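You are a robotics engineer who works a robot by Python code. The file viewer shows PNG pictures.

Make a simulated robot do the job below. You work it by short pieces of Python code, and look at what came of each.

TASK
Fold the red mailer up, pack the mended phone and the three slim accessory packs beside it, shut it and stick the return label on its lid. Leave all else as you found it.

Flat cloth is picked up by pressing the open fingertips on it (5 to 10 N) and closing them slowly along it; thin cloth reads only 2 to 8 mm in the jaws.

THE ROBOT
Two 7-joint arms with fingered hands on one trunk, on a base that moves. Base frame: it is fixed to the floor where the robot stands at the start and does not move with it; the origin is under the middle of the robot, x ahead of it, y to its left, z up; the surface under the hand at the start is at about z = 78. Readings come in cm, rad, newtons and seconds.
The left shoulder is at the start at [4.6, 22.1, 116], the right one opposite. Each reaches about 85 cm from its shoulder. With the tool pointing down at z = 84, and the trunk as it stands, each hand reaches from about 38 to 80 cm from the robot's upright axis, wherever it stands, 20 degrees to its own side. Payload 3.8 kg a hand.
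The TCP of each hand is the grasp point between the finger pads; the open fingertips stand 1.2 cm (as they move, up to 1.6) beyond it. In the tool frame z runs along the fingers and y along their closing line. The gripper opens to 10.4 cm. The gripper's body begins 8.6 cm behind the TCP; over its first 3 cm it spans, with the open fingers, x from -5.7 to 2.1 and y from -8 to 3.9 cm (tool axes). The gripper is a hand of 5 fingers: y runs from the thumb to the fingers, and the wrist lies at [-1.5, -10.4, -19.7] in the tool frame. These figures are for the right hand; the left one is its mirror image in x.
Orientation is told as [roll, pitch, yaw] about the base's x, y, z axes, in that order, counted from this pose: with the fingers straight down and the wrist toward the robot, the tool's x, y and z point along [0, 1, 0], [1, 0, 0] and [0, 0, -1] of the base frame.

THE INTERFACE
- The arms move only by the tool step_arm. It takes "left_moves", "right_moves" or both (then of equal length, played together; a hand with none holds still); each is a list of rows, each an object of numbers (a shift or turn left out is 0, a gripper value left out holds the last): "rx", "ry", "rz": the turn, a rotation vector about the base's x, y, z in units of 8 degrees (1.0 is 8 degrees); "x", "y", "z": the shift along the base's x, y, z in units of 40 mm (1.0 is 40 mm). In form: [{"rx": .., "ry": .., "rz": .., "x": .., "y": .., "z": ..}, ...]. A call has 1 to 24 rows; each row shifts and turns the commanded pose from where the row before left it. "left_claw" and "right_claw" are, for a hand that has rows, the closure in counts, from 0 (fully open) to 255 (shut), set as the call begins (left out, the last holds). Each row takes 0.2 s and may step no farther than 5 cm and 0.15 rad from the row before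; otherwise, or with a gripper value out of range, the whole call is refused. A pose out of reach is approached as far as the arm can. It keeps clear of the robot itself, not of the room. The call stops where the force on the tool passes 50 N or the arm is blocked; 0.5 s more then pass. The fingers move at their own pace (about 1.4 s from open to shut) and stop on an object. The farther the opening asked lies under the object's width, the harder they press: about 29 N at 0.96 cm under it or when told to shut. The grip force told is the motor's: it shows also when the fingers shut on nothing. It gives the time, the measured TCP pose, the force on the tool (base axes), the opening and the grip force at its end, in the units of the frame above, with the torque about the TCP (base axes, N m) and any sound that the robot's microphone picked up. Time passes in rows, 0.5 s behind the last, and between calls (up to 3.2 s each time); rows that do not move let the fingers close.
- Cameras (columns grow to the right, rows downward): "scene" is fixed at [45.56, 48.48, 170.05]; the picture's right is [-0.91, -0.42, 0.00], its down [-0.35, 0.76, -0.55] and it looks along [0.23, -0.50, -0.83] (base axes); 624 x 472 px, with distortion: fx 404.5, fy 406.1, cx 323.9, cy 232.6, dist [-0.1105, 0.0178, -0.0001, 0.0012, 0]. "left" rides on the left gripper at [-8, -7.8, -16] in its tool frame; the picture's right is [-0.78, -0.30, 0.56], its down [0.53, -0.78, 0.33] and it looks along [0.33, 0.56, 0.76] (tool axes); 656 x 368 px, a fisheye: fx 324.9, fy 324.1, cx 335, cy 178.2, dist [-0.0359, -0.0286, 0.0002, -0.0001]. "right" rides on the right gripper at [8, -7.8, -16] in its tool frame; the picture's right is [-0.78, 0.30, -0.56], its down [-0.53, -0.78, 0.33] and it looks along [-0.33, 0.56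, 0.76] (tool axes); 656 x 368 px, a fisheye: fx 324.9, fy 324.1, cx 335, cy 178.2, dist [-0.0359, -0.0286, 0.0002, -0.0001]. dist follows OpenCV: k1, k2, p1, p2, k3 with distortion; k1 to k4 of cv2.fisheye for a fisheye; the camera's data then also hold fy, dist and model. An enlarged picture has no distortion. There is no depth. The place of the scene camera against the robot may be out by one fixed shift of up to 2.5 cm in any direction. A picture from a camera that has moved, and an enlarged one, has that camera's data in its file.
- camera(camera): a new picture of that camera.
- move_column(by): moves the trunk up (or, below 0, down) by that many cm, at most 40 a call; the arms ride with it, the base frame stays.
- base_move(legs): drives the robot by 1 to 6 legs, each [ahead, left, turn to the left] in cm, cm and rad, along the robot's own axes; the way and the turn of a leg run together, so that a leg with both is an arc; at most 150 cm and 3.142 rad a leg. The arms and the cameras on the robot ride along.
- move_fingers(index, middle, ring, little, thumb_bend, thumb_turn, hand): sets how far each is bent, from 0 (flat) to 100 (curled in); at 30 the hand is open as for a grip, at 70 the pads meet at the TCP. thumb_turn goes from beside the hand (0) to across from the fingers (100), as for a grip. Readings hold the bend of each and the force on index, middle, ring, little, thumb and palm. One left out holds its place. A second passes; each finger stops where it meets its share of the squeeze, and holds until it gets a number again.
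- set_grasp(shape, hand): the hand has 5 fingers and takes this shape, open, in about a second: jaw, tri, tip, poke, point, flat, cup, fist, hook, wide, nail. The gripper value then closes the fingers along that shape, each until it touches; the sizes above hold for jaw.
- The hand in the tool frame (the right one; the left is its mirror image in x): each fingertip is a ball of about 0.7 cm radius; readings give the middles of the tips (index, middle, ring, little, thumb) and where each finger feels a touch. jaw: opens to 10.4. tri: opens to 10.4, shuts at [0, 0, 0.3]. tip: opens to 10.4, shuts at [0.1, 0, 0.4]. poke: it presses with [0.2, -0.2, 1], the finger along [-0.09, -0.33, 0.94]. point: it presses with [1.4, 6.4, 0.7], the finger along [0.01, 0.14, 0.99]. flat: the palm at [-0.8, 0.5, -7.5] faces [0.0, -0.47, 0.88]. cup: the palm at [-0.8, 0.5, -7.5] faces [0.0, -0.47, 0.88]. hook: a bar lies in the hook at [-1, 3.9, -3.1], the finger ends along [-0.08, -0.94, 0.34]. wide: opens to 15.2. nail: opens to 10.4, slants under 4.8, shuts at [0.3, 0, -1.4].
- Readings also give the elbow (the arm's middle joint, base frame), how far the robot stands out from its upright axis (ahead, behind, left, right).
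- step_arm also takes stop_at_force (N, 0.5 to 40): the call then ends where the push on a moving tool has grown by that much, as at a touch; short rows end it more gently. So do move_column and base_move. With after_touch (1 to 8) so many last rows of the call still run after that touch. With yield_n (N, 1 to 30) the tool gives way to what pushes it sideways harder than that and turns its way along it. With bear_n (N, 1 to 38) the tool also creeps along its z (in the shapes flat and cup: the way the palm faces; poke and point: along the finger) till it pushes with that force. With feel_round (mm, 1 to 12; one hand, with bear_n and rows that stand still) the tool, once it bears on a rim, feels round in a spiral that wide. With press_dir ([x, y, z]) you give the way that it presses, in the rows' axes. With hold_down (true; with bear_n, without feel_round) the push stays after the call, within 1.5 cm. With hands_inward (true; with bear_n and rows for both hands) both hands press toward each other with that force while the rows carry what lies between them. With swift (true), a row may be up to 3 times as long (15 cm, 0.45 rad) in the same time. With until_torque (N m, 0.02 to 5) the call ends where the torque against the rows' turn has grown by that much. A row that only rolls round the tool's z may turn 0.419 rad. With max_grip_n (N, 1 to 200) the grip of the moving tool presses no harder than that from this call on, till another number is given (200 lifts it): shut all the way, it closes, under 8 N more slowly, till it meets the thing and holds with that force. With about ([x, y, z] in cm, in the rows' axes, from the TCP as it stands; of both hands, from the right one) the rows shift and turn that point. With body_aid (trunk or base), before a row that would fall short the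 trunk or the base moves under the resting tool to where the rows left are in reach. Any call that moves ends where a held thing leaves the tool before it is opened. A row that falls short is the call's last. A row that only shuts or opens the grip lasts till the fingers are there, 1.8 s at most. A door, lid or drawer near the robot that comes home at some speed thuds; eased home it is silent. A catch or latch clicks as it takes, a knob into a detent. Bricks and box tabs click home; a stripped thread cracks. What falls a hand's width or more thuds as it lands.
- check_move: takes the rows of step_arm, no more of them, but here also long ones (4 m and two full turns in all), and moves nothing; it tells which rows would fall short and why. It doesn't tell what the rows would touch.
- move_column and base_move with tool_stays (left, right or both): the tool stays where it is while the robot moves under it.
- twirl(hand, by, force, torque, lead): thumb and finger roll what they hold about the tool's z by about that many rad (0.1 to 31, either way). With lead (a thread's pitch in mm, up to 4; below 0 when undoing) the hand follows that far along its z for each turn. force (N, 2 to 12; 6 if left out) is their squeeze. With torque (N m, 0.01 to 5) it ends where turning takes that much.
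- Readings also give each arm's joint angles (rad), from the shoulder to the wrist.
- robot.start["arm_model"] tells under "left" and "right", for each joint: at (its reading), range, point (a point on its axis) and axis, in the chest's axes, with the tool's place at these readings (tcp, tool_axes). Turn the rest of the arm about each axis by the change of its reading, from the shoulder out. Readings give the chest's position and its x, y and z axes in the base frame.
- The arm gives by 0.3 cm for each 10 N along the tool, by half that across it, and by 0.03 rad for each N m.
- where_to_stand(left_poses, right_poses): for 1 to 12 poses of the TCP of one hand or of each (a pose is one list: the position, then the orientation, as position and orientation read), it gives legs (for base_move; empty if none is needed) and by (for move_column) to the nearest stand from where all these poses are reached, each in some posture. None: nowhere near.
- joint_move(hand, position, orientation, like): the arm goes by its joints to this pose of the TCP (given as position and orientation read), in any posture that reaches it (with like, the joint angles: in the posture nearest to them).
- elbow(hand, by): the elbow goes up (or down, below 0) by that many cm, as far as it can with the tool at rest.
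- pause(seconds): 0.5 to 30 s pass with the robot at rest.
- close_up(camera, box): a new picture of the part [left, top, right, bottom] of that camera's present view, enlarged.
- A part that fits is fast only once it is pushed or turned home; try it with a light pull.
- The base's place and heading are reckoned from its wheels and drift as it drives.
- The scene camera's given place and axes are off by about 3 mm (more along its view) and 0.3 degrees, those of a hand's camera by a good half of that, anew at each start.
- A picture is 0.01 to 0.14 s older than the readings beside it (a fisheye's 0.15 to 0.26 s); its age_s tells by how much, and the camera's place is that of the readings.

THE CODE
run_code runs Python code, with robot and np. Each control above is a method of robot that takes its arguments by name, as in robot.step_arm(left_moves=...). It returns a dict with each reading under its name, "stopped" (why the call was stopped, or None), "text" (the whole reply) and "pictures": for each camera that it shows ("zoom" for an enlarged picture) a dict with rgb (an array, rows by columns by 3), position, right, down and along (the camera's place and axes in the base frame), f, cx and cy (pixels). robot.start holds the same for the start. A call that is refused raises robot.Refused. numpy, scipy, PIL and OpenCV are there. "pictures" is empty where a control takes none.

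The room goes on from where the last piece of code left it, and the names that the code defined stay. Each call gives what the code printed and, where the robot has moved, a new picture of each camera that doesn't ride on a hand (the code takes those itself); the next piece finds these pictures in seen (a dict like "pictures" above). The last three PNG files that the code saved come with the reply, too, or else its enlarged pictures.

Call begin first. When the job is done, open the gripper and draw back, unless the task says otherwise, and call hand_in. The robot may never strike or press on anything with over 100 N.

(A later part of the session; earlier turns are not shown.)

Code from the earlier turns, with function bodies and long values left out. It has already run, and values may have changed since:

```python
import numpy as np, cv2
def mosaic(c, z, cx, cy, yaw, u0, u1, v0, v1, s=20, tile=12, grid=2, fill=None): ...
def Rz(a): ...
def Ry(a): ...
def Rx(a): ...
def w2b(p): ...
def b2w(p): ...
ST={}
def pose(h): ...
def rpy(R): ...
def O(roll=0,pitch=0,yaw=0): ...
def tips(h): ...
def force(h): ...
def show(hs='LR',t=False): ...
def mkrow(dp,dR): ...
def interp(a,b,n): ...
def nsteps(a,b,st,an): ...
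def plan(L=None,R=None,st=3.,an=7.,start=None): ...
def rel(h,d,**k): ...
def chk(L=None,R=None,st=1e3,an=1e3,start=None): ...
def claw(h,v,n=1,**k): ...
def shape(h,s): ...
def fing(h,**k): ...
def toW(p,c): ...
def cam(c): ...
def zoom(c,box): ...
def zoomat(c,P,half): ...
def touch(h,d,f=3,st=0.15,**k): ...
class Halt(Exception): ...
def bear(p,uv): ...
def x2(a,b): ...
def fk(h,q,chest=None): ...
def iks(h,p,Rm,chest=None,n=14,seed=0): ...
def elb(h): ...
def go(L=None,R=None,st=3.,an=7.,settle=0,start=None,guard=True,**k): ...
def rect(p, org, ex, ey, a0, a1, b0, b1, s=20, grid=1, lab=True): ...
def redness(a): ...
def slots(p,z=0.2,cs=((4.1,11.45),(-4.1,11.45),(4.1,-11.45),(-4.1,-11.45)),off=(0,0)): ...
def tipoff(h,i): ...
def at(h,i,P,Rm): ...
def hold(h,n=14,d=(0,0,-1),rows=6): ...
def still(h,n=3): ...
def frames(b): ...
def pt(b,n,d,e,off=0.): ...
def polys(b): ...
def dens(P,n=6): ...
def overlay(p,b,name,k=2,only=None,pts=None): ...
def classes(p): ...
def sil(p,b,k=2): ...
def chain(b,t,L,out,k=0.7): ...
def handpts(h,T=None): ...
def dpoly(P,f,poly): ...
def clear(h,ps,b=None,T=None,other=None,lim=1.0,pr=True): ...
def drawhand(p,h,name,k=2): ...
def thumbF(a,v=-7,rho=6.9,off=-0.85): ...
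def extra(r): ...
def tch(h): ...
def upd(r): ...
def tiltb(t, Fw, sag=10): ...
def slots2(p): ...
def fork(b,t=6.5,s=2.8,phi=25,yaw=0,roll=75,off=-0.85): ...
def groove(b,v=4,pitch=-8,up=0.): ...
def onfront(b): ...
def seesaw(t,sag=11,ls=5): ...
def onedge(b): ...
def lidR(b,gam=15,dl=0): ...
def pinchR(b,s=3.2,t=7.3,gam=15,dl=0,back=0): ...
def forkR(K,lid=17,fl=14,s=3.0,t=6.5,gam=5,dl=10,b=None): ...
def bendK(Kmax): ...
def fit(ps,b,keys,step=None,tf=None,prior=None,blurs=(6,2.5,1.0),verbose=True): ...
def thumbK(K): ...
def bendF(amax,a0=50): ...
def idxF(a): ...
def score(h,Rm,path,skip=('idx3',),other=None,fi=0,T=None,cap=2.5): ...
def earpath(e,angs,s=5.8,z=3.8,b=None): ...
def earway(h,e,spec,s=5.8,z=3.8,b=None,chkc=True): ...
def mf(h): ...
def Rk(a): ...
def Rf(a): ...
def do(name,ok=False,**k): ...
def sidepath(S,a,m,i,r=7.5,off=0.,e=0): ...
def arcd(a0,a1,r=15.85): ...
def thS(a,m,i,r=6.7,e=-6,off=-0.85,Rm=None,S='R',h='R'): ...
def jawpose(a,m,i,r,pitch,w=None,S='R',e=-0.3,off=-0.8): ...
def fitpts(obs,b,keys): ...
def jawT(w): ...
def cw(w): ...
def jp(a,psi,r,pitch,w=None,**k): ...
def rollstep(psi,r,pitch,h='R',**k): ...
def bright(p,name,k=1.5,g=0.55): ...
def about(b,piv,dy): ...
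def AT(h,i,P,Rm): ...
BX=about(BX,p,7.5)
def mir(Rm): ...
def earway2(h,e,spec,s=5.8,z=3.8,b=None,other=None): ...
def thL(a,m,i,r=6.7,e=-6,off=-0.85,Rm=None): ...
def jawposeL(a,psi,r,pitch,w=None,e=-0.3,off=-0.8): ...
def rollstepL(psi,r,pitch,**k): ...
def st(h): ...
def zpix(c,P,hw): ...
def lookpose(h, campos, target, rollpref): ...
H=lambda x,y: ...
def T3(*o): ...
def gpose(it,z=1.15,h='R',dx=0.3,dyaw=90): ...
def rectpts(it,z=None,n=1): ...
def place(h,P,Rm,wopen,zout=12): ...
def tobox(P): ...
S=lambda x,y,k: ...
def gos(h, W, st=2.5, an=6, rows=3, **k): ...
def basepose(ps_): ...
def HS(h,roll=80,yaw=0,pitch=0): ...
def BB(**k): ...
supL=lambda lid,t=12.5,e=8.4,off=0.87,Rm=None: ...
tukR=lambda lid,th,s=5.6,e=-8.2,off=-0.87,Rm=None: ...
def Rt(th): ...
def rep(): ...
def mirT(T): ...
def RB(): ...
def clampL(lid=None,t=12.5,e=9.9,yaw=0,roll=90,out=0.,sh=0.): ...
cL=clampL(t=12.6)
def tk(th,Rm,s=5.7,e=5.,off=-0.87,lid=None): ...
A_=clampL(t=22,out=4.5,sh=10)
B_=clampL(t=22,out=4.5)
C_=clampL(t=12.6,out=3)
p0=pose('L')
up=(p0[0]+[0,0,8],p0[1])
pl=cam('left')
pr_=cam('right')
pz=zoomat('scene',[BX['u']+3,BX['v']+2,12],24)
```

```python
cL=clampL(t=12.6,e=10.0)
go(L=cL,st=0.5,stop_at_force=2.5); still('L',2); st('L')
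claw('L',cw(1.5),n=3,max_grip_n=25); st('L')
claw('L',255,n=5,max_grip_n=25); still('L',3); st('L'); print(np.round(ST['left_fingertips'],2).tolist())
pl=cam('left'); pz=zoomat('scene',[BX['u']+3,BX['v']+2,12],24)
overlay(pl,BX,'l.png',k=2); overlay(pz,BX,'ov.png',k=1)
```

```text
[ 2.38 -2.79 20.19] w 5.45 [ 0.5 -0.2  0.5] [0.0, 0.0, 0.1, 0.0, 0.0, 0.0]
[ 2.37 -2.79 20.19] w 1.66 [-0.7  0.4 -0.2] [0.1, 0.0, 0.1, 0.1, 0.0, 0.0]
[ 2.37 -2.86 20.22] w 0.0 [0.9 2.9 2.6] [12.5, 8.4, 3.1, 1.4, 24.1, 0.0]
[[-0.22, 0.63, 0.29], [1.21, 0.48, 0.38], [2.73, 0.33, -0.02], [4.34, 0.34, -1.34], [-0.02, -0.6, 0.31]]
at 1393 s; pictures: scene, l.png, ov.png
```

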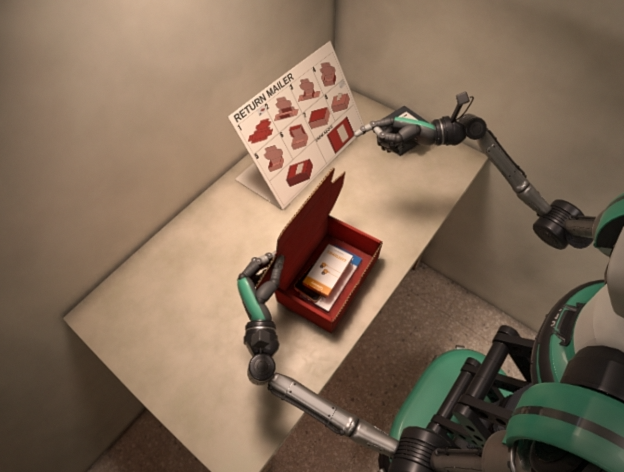

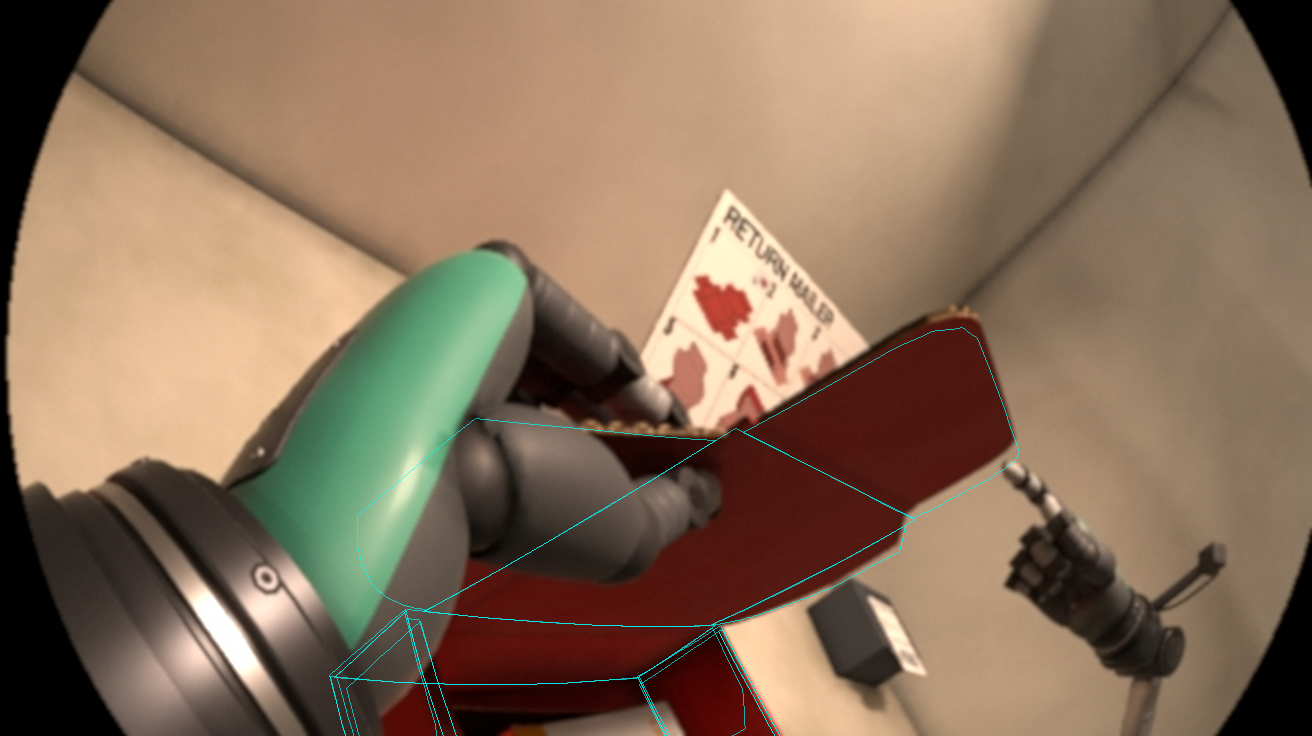

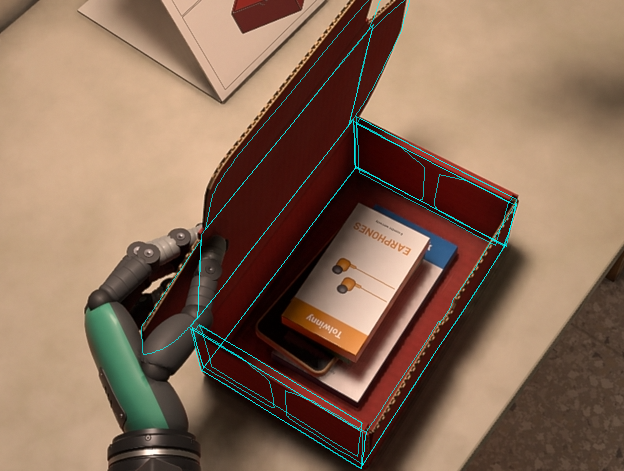

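```python
pr_=cam('right')
b=fit([pz,pr_,pl],BX,['u','v','yaw','lid','tuck','tilt'])
overlay(pz,b,'ov.png',k=2); overlay(pr_,b,'r.png',k=2)
```

```text
fit 215.9 {'u': -3.33, 'v': -13.69, 'yaw': 5.95, 'lid': 8.41, 'tuck': 2.14, 'tilt': 0.41}
at 1393 s; pictures: ov.png, r.png
```

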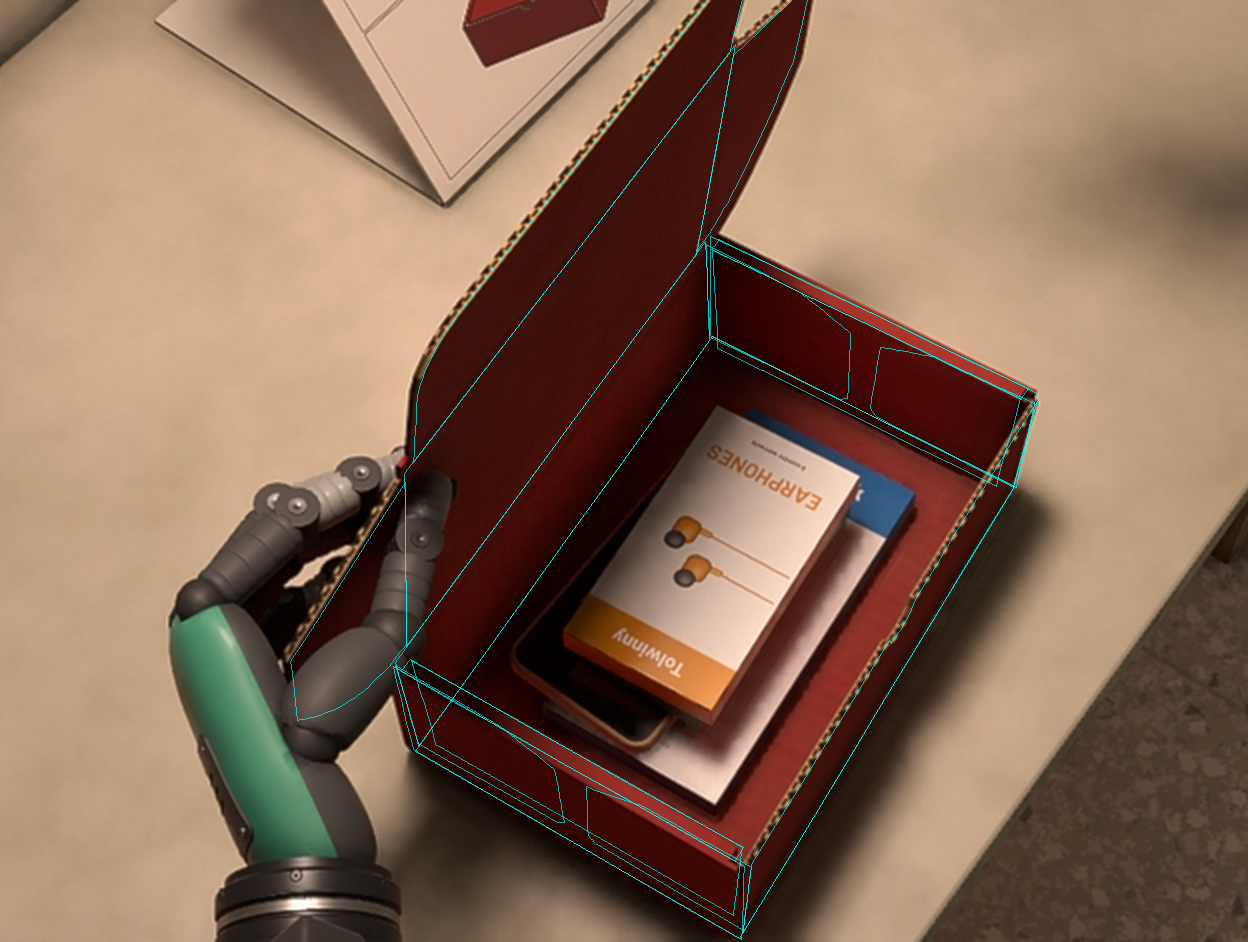

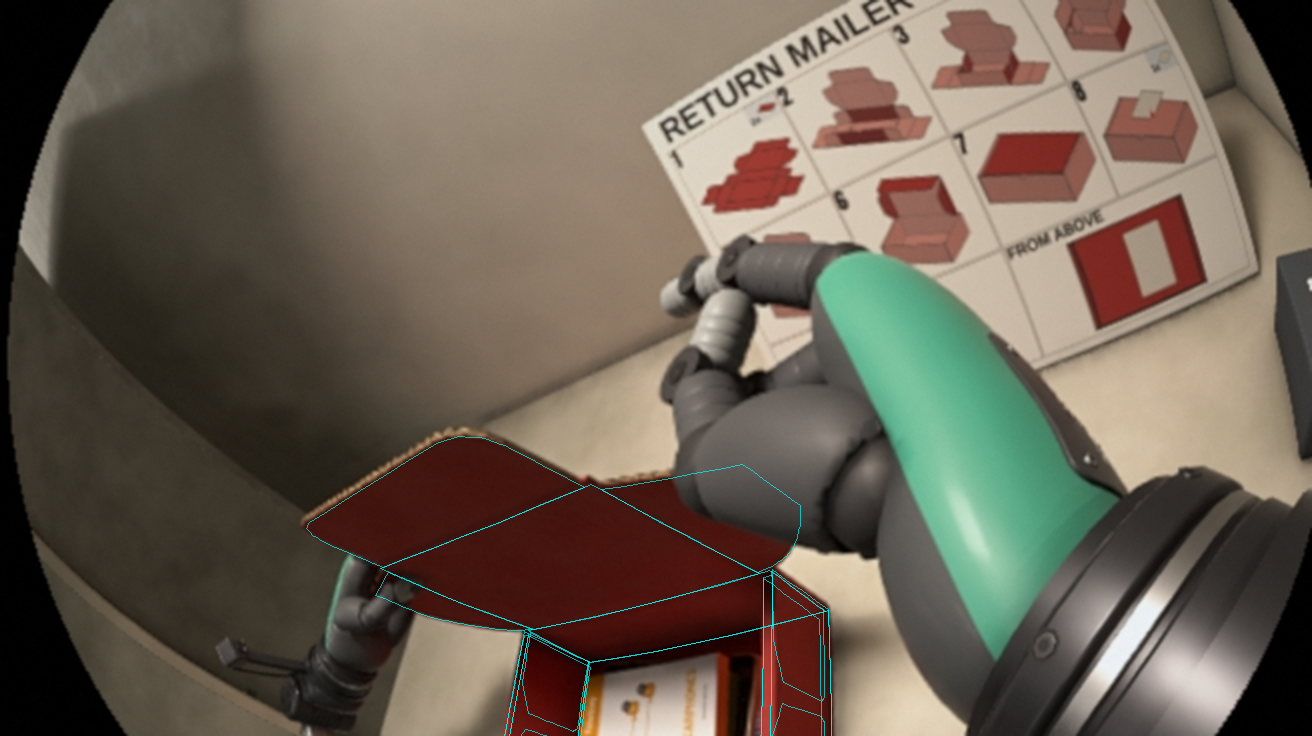

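```python
b['tilt']=0; BX.update(b)
RF=RB()@O(25,0,0)
q1=tk(BX['tuck'],RF,e=7.8,off=-2.4)
q0=(q1[0]+[0,0,5],RF)
p0=pose('R'); up=(p0[0]+[0,0,8],p0[1]); mid=(q0[0]+[0,-12,3],RF)
for a,c in [(p0,up),(up,mid),(mid,q0),(q0,q1)]:
    for q in interp(a,c,3): clear('R',q,BX,other=pose('L'),lim=1.5)
print(chk(R=[up,mid,q0,q1])[:100])
```

```text
R [ -1.2 -33.7  30.6] 
    R [ -1.2 -33.7  33.2] 
    R [ -1.2 -33.7  35.9] 
    R [ -1.7 -28.9  36. ] 
    R [ -2.2 -24.   36. ] 
    R [ -2.7 -19.1  36.1] 
    R [ -2.7 -15.1  35.1] 
    R [ -2.7 -11.1  34.1] 
    R [-2.7 -7.1 33.1] 
    R [-2.7 -7.1 31.4] 
    R [-2.7 -7.1 29.8] 
    R [-2.7 -7.1 28.1] tuck/mid1:0.74 tuck/mid2:0.81 tuck/ring1:1.11 tuck/ring2:1.18 tuck/th3:1.41
every row is in reach | right fingertips at the last pose, as now bent (base frame): [[72.7, 12.0, 1
at 1393 s; pictures: scene
```

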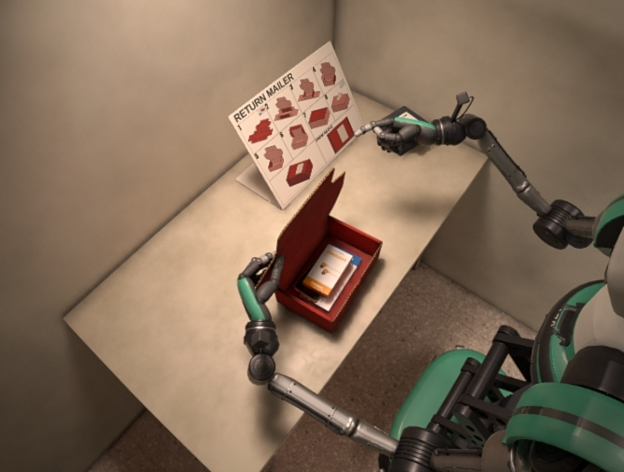

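```python
RF=RB()@O(20,0,0)
q1=tk(BX['tuck'],RF,e=7.8,off=-2.0); q0=(q1[0]+[0,0,5],RF); mid=(q0[0]+[0,-12,3],RF)
gos('R',[up,mid,q0]); print(b2w(ST['right_elbow']).round(1),ST['right_joint angles'])
go(R=q1,st=0.8,stop_at_force=2.5); still('R',2); rep()
pl=cam('left'); pr_=cam('right'); pz=zoomat('scene',[BX['u']+3,BX['v']+2,16],26)
overlay(pl,BX,'l.png',k=2); overlay(pr_,BX,'r.png',k=2); overlay(pz,BX,'ov.png',k=1)
```

```text
[-26.4 -41.3  33.7] [1.499, 0.103, -0.92, 1.44, 0.84, -1.532, 1.063]
L [0.1 1.7 4. ] 12.9 [-0.46, 0.59, 0.36] R [-0.5  0.1 -0.1] 0.0 [1.4, 6.37, 0.05]
at 1404 s; pictures: scene, l.png, r.png, ov.png
```

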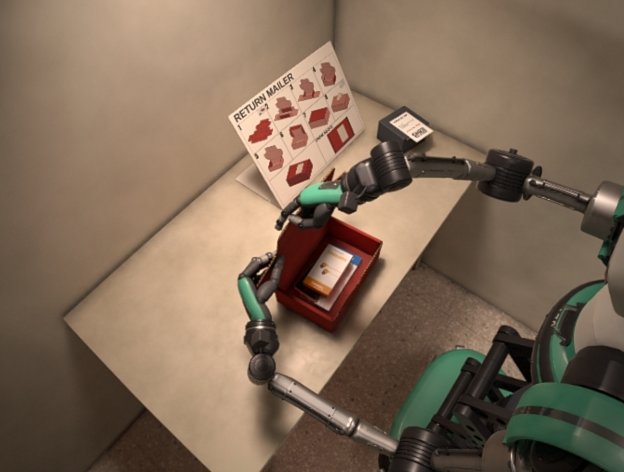

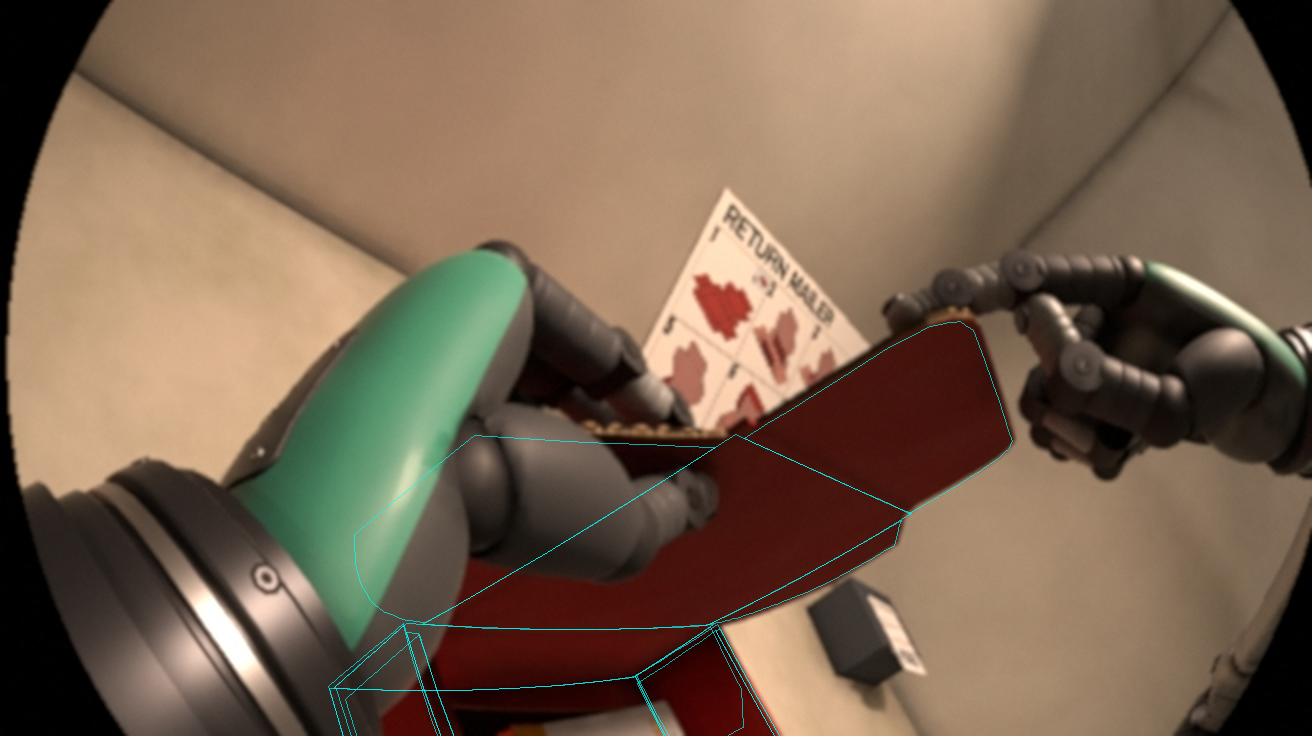

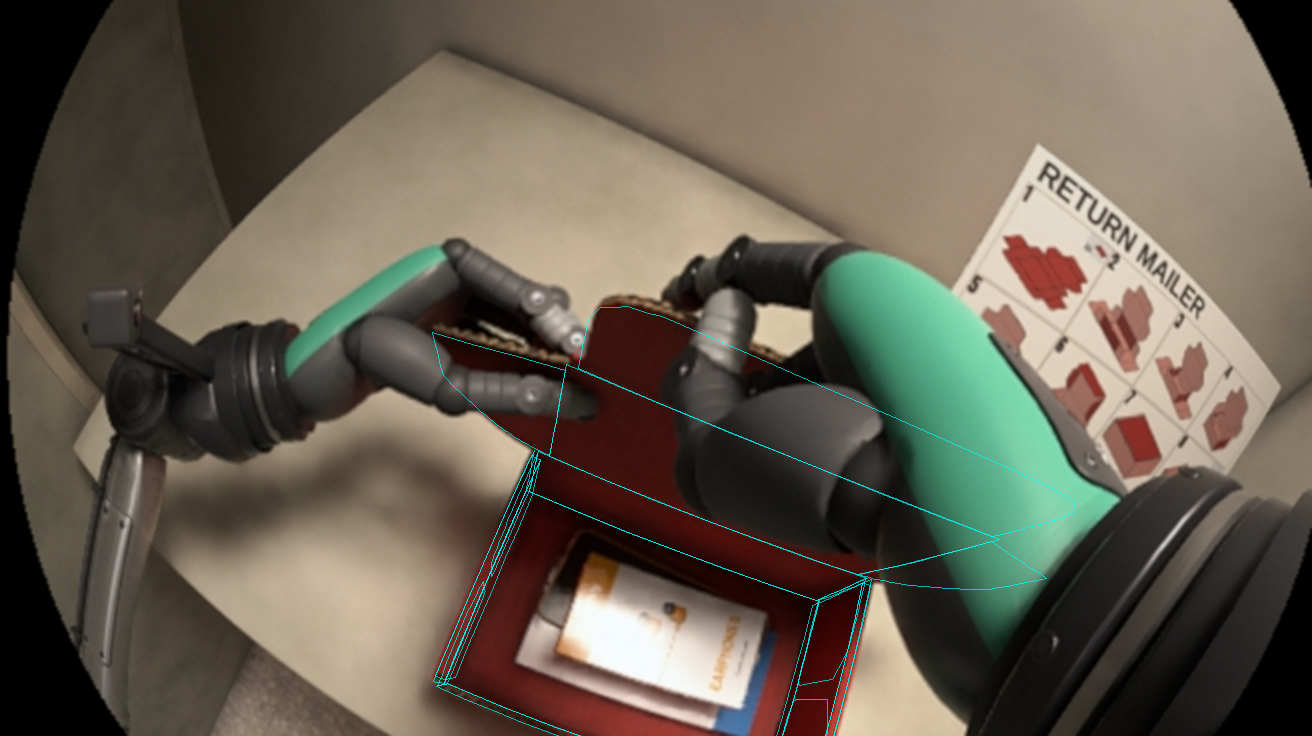

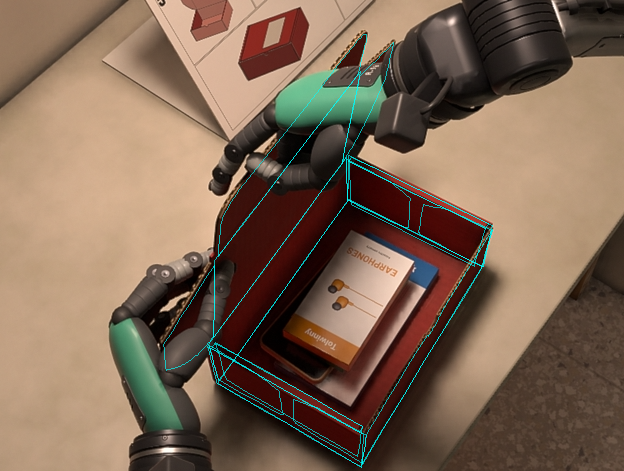

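```python
for th in (5,15,25,35,45):
    go(R=tk(th,RF,e=7.8,s=5.6),st=0.35,settle=1); rep()
pl=cam('left'); pr_=cam('right'); pz=zoomat('scene',[BX['u']+3,BX['v']+2,16],26)
b=BB(tuck=40)
overlay(pl,b,'l.png',k=2); overlay(pr_,b,'r.png',k=2); overlay(pz,b,'ov.png',k=1)
```

```text
L [-1.5  1.9  3.5] 12.3 [-0.46, 0.59, 0.36] R [2.  1.3 0.4] 1.2 [1.48, 6.46, 0.0]
L [-3.9  1.9  3.6] 11.2 [-0.36, 0.55, 0.27] R [ 1.9 -0.2  0.9] 3.1 [1.43, 6.67, -0.18]
L [-6.   1.8  1.7] 8.0 [-0.77, 0.53, 0.33] R [4.4 0.  1.2] 4.4 [1.29, 6.94, -0.24]
L [-6.7  1.1  1.7] 7.2 [-0.66, 0.53, 0.32] R [ 5.  -1.   2.1] 5.4 [1.37, 6.94, -0.35]
L [-5.5  1.6  1.7] 7.5 [-0.66, 0.53, 0.32] R [ 4.1 -3.   3.1] 5.3 [1.26, 7.1, -0.34]
at 1410 s; pictures: scene, l.png, r.png, ov.png
```

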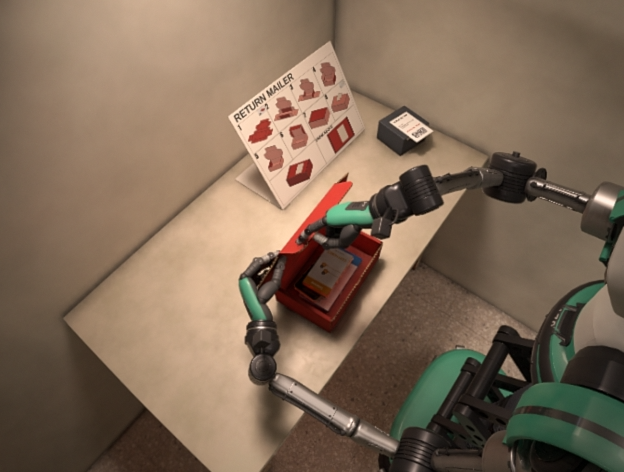

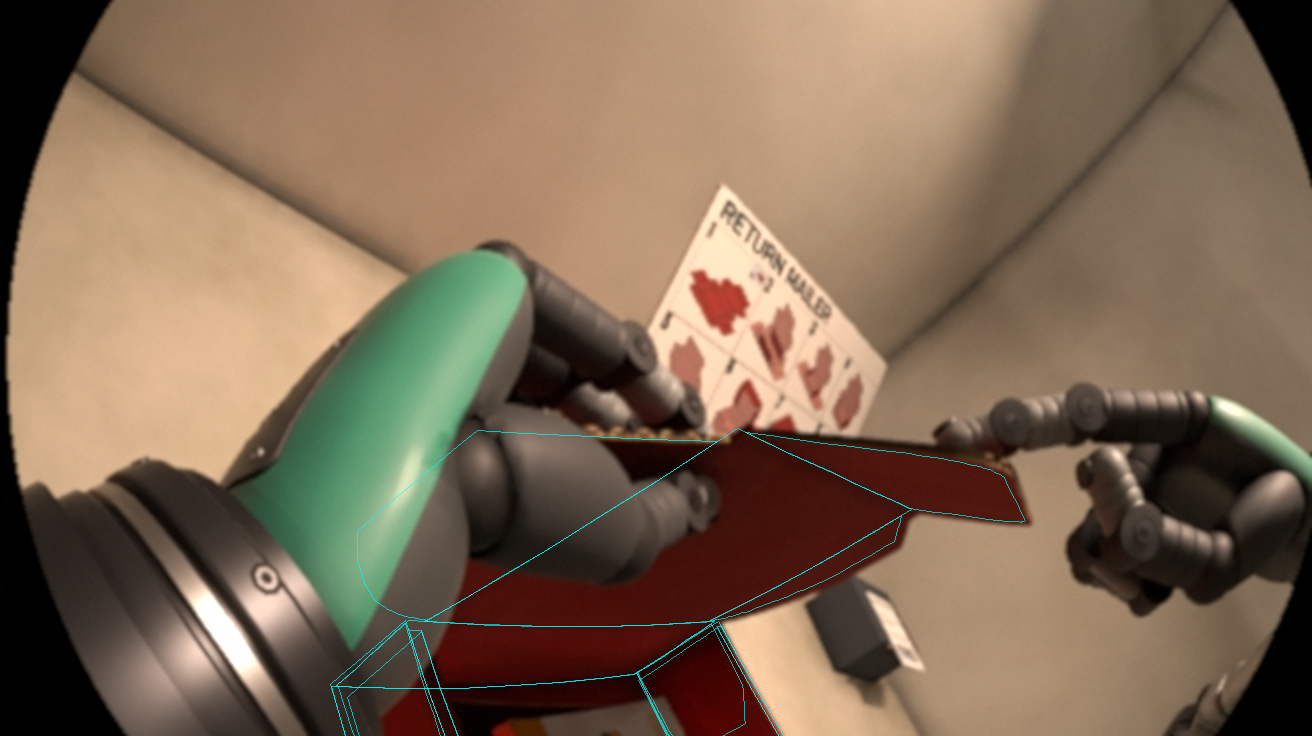

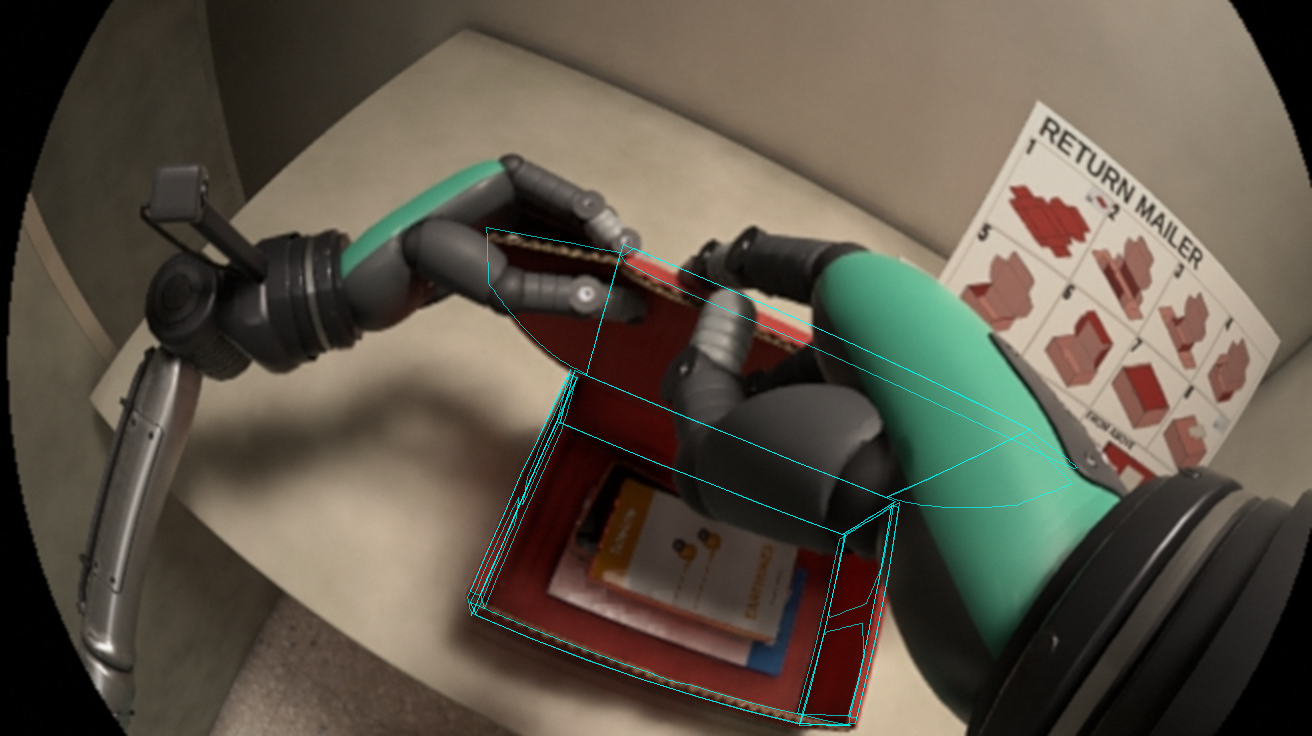

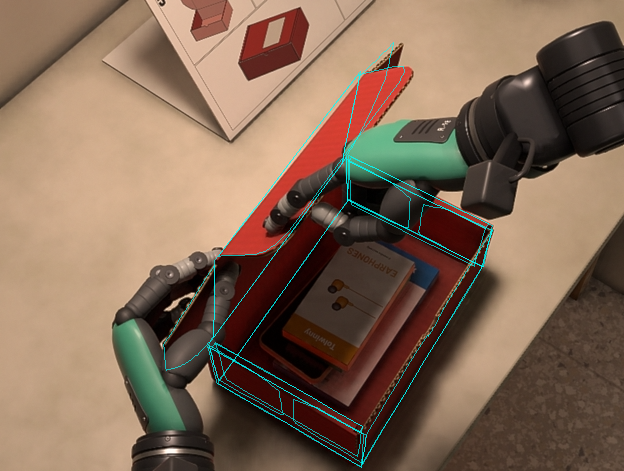

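```python
for th in (55,65,75,85,95):
    go(R=tk(th,RF,e=7.8,s=5.5),st=0.35,settle=1); rep()
pl=cam('left'); pr_=cam('right'); pz=zoomat('scene',[BX['u']+3,BX['v']+2,16],26)
b=fit([pz,pr_,pl],BB(tuck=88),['u','v','yaw','lid','tuck'])
overlay(pl,b,'l.png',k=2); overlay(pr_,b,'r.png',k=2); overlay(pz,b,'ov.png',k=1)
```

```text
L [-4.5  1.8  1.8] 9.0 [-0.83, 0.47, 0.32] R [ 3.5 -2.9  3.6] 4.8 [1.26, 7.1, -0.34]
L [-5.3  1.5  1.5] 8.8 [-0.83, 0.47, 0.32] R [ 3.7 -1.3  4.2] 4.6 [1.4, 7.09, -0.49]
L [-4.   0.9  1.1] 8.9 [-0.69, 0.39, 0.35] R [3.2 0.9 2.8] 4.1 [1.57, 7.06, -0.39]
L [-2.9  0.4  2. ] 9.0 [-0.66, 0.52, 0.29] R [1.2 0.7 3.4] 3.9 [1.67, 6.92, -0.43]
L [-2.4  0.1  0.5] 10.1 [-0.66, 0.52, 0.29] R [ 0.  -0.1  4.4] 3.7 [1.8, 6.71, -0.2]
fit 94.5 {'u': -3.5, 'v': -13.76, 'yaw': 4.98, 'lid': 7.46, 'tuck': 97.89}
at 1416 s; pictures: scene, l.png, r.png, ov.png
```

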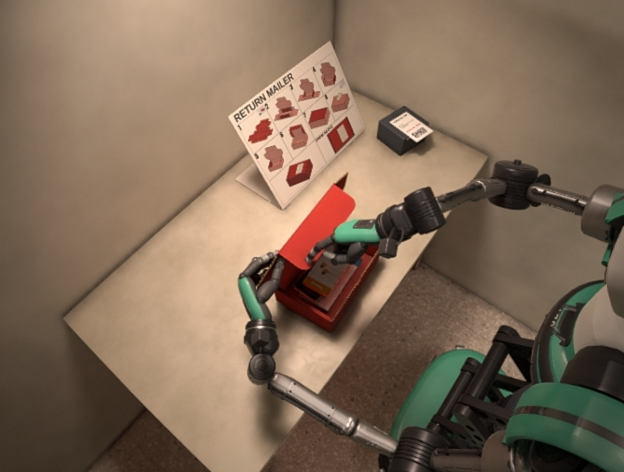

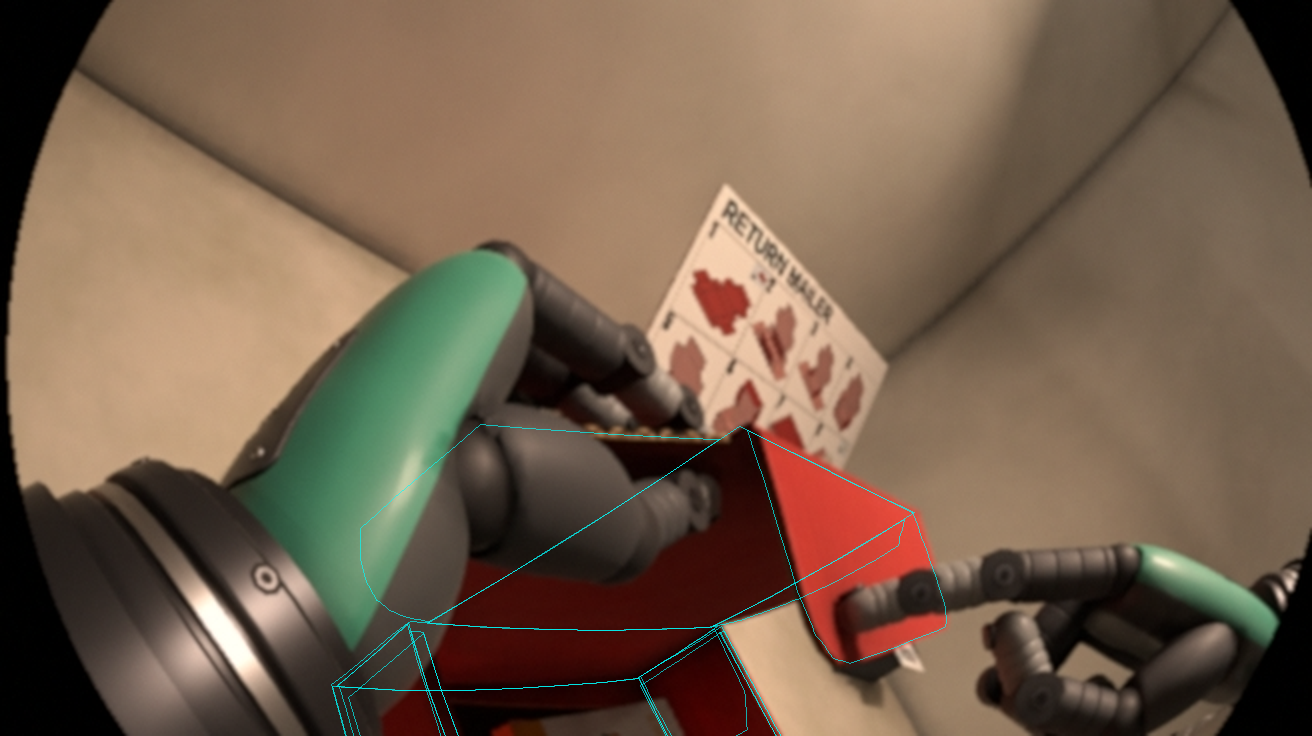

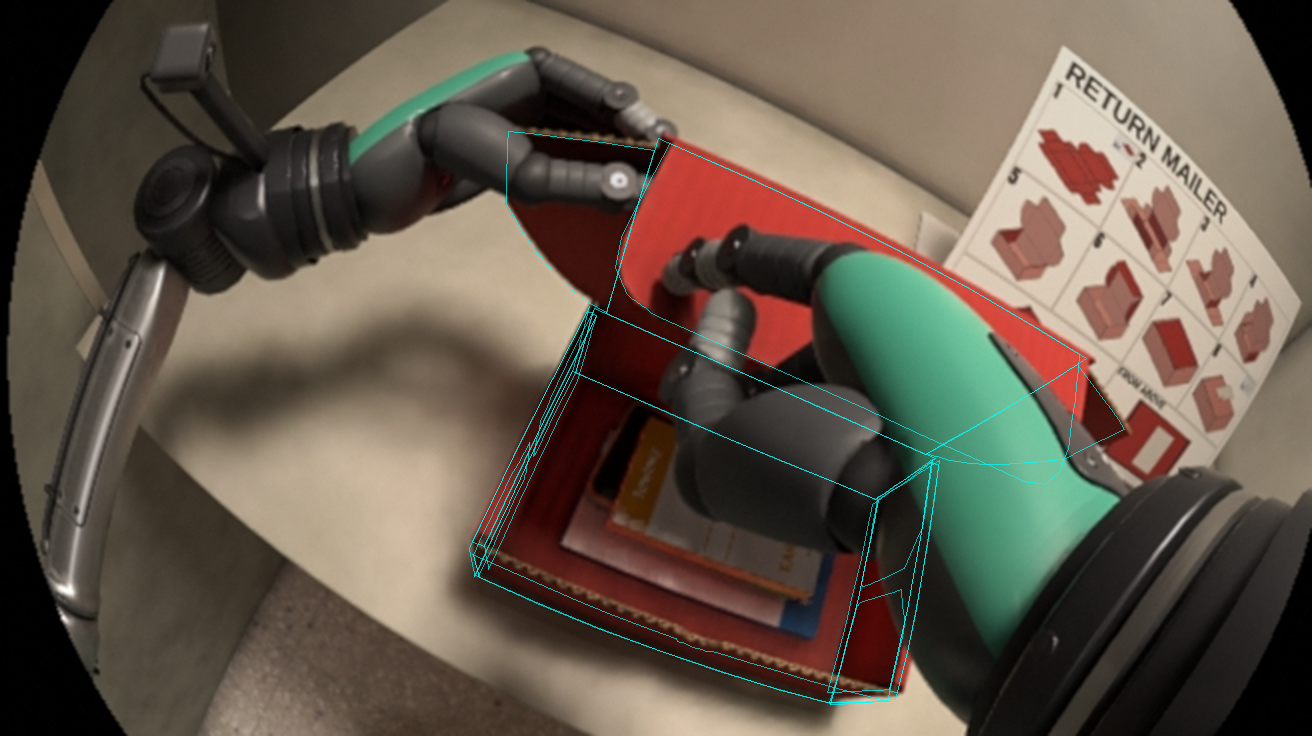

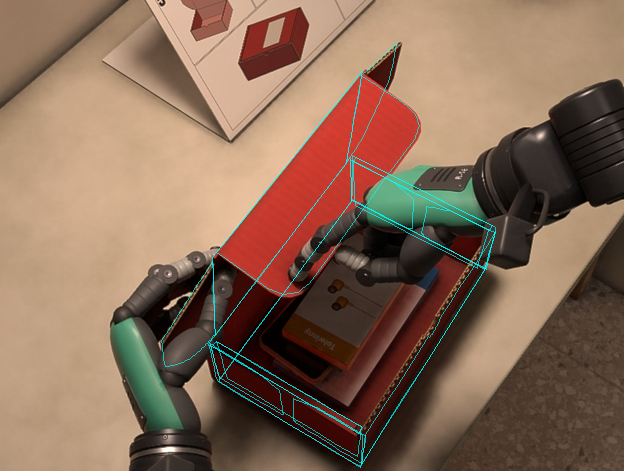

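```python
BX.update({k:b[k] for k in ('u','v','yaw','lid')})
for th in (100,90,80,70,60,50):
    go(R=tk(th,RF,e=7.8,s=5.5),st=0.4,settle=2); print(th,end=' '); rep()
go(R=(pose('R')[0]+[0,-3,3],None),st=1)
pl=cam('left'); pr_=cam('right'); pz=zoomat('scene',[BX['u']+3,BX['v']+2,16],26)
b=fit([pz,pr_,pl],BB(tuck=68),['u','v','yaw','lid','tuck'])
overlay(pl,b,'l.png',k=2); overlay(pr_,b,'r.png',k=2); overlay(pz,b,'ov.png',k=1)
```

```text
100 L [-0.8  0.3  2.1] 10.4 [-0.59, 0.49, 0.22] R [ 0.7 -0.2  3.8] 3.1 [1.95, 5.97, 0.02]
90 L [1.7 0.8 1.7] 11.0 [-0.59, 0.49, 0.22] R [-0.7  0.1  1.8] 1.8 [1.98, 5.56, 0.06]
80 L [ 1.7 -1.2  2. ] 9.8 [-0.16, 0.55, 0.29] R [-0.5  0.3  1.5] 1.2 [1.84, 5.67, 0.15]
70 L [0.9 1.  2.6] 9.8 [-0.48, 0.58, 0.31] R [-0.1  0.4 -0.5] 0.0 [1.84, 5.67, 0.15]
60 L [ 2.1 -0.7  3. ] 10.0 [-0.48, 0.58, 0.31] R [-0.4 -0.7 -0.2] 0.0 [1.84, 5.67, 0.15]
50 L [1.8 0.5 2.5] 10.2 [-0.48, 0.58, 0.31] R [-0.3  0.3  0. ] 0.0 [1.84, 5.67, 0.15]
fit 94.9 {'u': -3.35, 'v': -13.7, 'yaw': 5.21, 'lid': 7.36, 'tuck': 70.56}
at 1426 s; pictures: scene, l.png, r.png, ov.png
```

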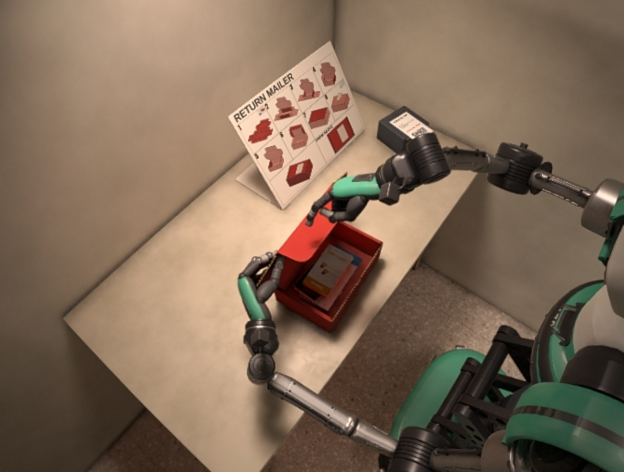

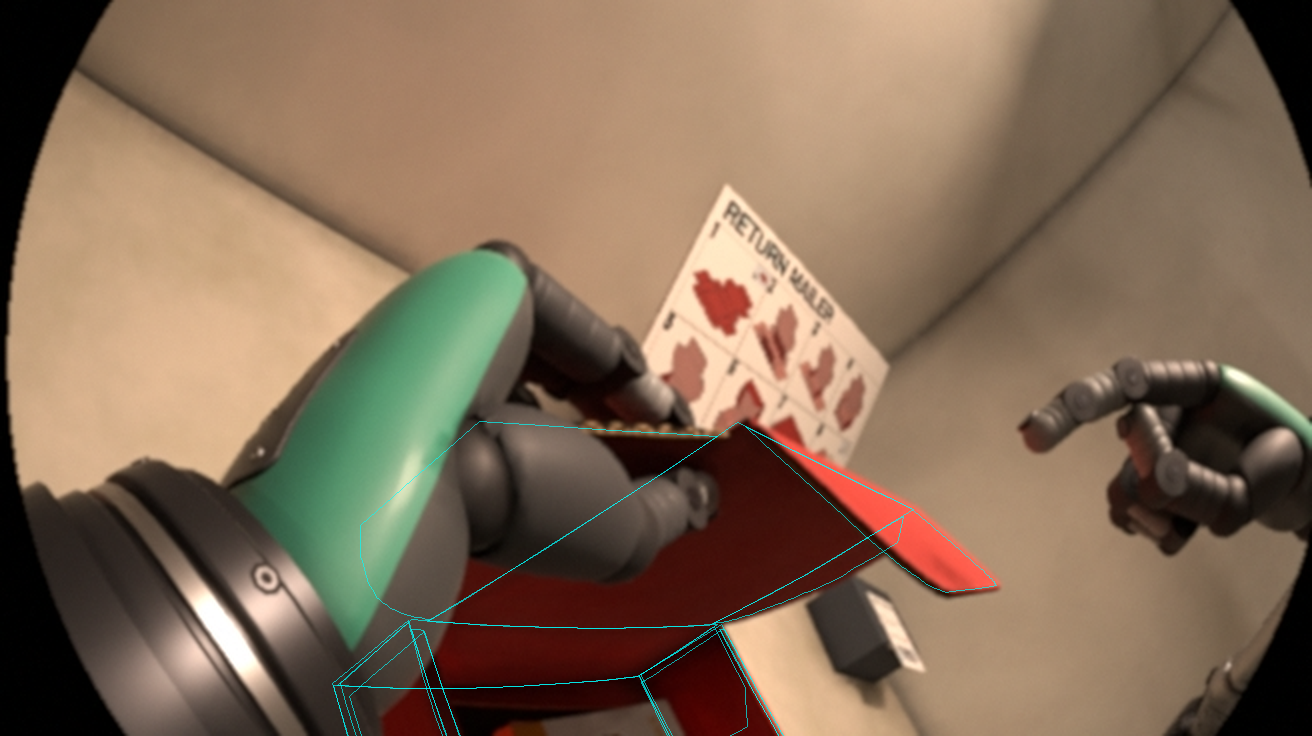

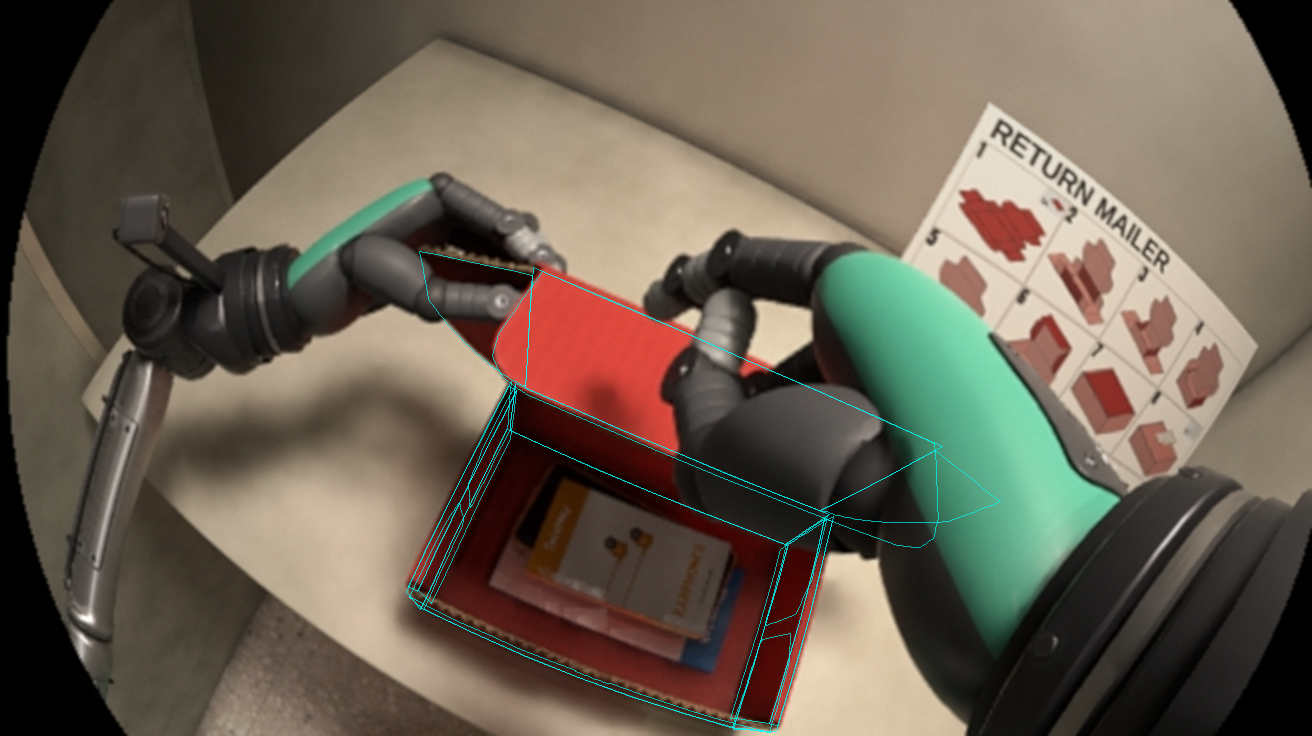

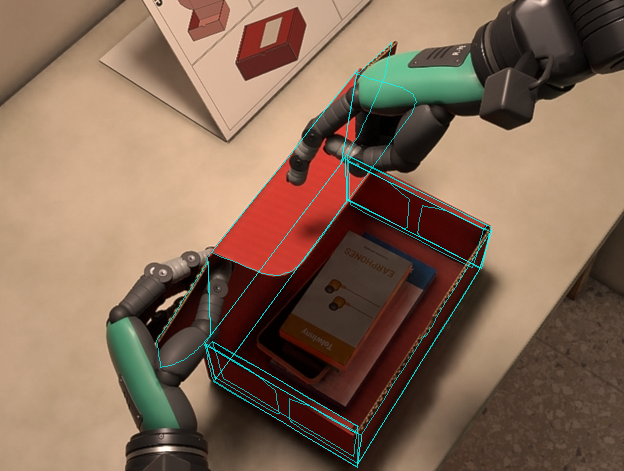

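```python
BX.update(b); 
def holdpose(h,w=9.0,pitch=-50,e=-3.5,uth=0.0,yaw=0,dz=0.,back=0.):
    T=jawT(w); T=mirT(T) if h=='L' else T
    Rm=RB()@O(0,pitch,yaw)
    # thumb on the stack top; slide along u till the fingers meet the lid
    P=pt(BX,'base',uth,e,0)*[1,1,0]+[0,0,5.6+0.72+dz]
    p=P-Rm@T[4]
    o=pt(BX,'lid',0,0,0); n=pt(BX,'lid',0,0,1)-o; 
    d=min((p+Rm@T[i]-o)@n for i in range(3))-0.87-back
    ub=RB()@np.array([1.,0,0]); p=p+ub*d/(-(ub@n))
    return (p,Rm),T
for w,pi in [(9,-50),(10,-50),(9,-45),(10,-55),(8,-45)]:
    q,T=holdpose('L',w,pi)
    print(w,pi,'thumb',np.round(tobox(q[0]+q[1]@T[4]),1),'mid',np.round(tobox(q[0]+q[1]@T[1]),1))
    clear('L',q,BB(fR=122),T=T,lim=2.0)
    print(chk(L=q)[:60])
```

```text
9 -50 thumb [-0.4 -3.5  6.3] mid [ 6.5 -2.4 14.3]
    L [ -0.2 -16.9  10.5] lid/mid3:0.04 lid/idx3:0.07 lid/ring3:0.25 lid/mid2:0.42 lid/idx2:0.89 lid/ring2:1.08 lid/lit3:1.37
every row is in reach | left fingertips at the last pose, as
10 -50 thumb [-1.1 -3.5  6.3] mid [ 6.4 -2.4 15. ]
    L [ -0.6 -17.   10.9] lid/mid3:0.04 lid/idx3:0.07 lid/ring3:0.25 lid/mid2:0.59 lid/idx2:1.09 lid/ring2:1.29 lid/lit3:1.41
every row is in reach | left fingertips at the last pose, as
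9 -45 thumb [-1.  -3.5  6.3] mid [ 6.5 -2.4 13.6]
    L [ -0.5 -17.   10.2] lid/mid3:0.04 lid/idx3:0.07 lid/ring3:0.21 lid/mid2:0.26 lid/idx2:0.74 lid/ring2:0.9 lid/lit3:1.24 lid/mid1:1.85
every row is in reach | left fingertips at the last pose, as
10 -55 thumb [-0.4 -3.5  6.3] mid [ 6.3 -2.4 15.7]
    L [ -0.3 -16.9  11.2] lid/mid3:0.04 lid/idx3:0.08 lid/ring3:0.28 lid/mid2:0.74 lid/idx2:1.22 lid/ring2:1.45 lid/lit3:1.53
every row is in reach | left fingertips at the last pose, as
8 -45 thumb [-0.2 -3.5  6.3] mid [ 6.6 -2.4 12.9]
    L [ -0.1 -16.9   9.9] lid/mid3:0.04 lid/idx3:0.06 lid/mid2:0.08 lid/ring3:0.21 lid/idx2:0.54 lid/ring2:0.71 lid/lit3:1.19 lid/mid1:1.53
every row is in reach | left fingertips at the last pose, as
at 1426 s; pictures: scene
```

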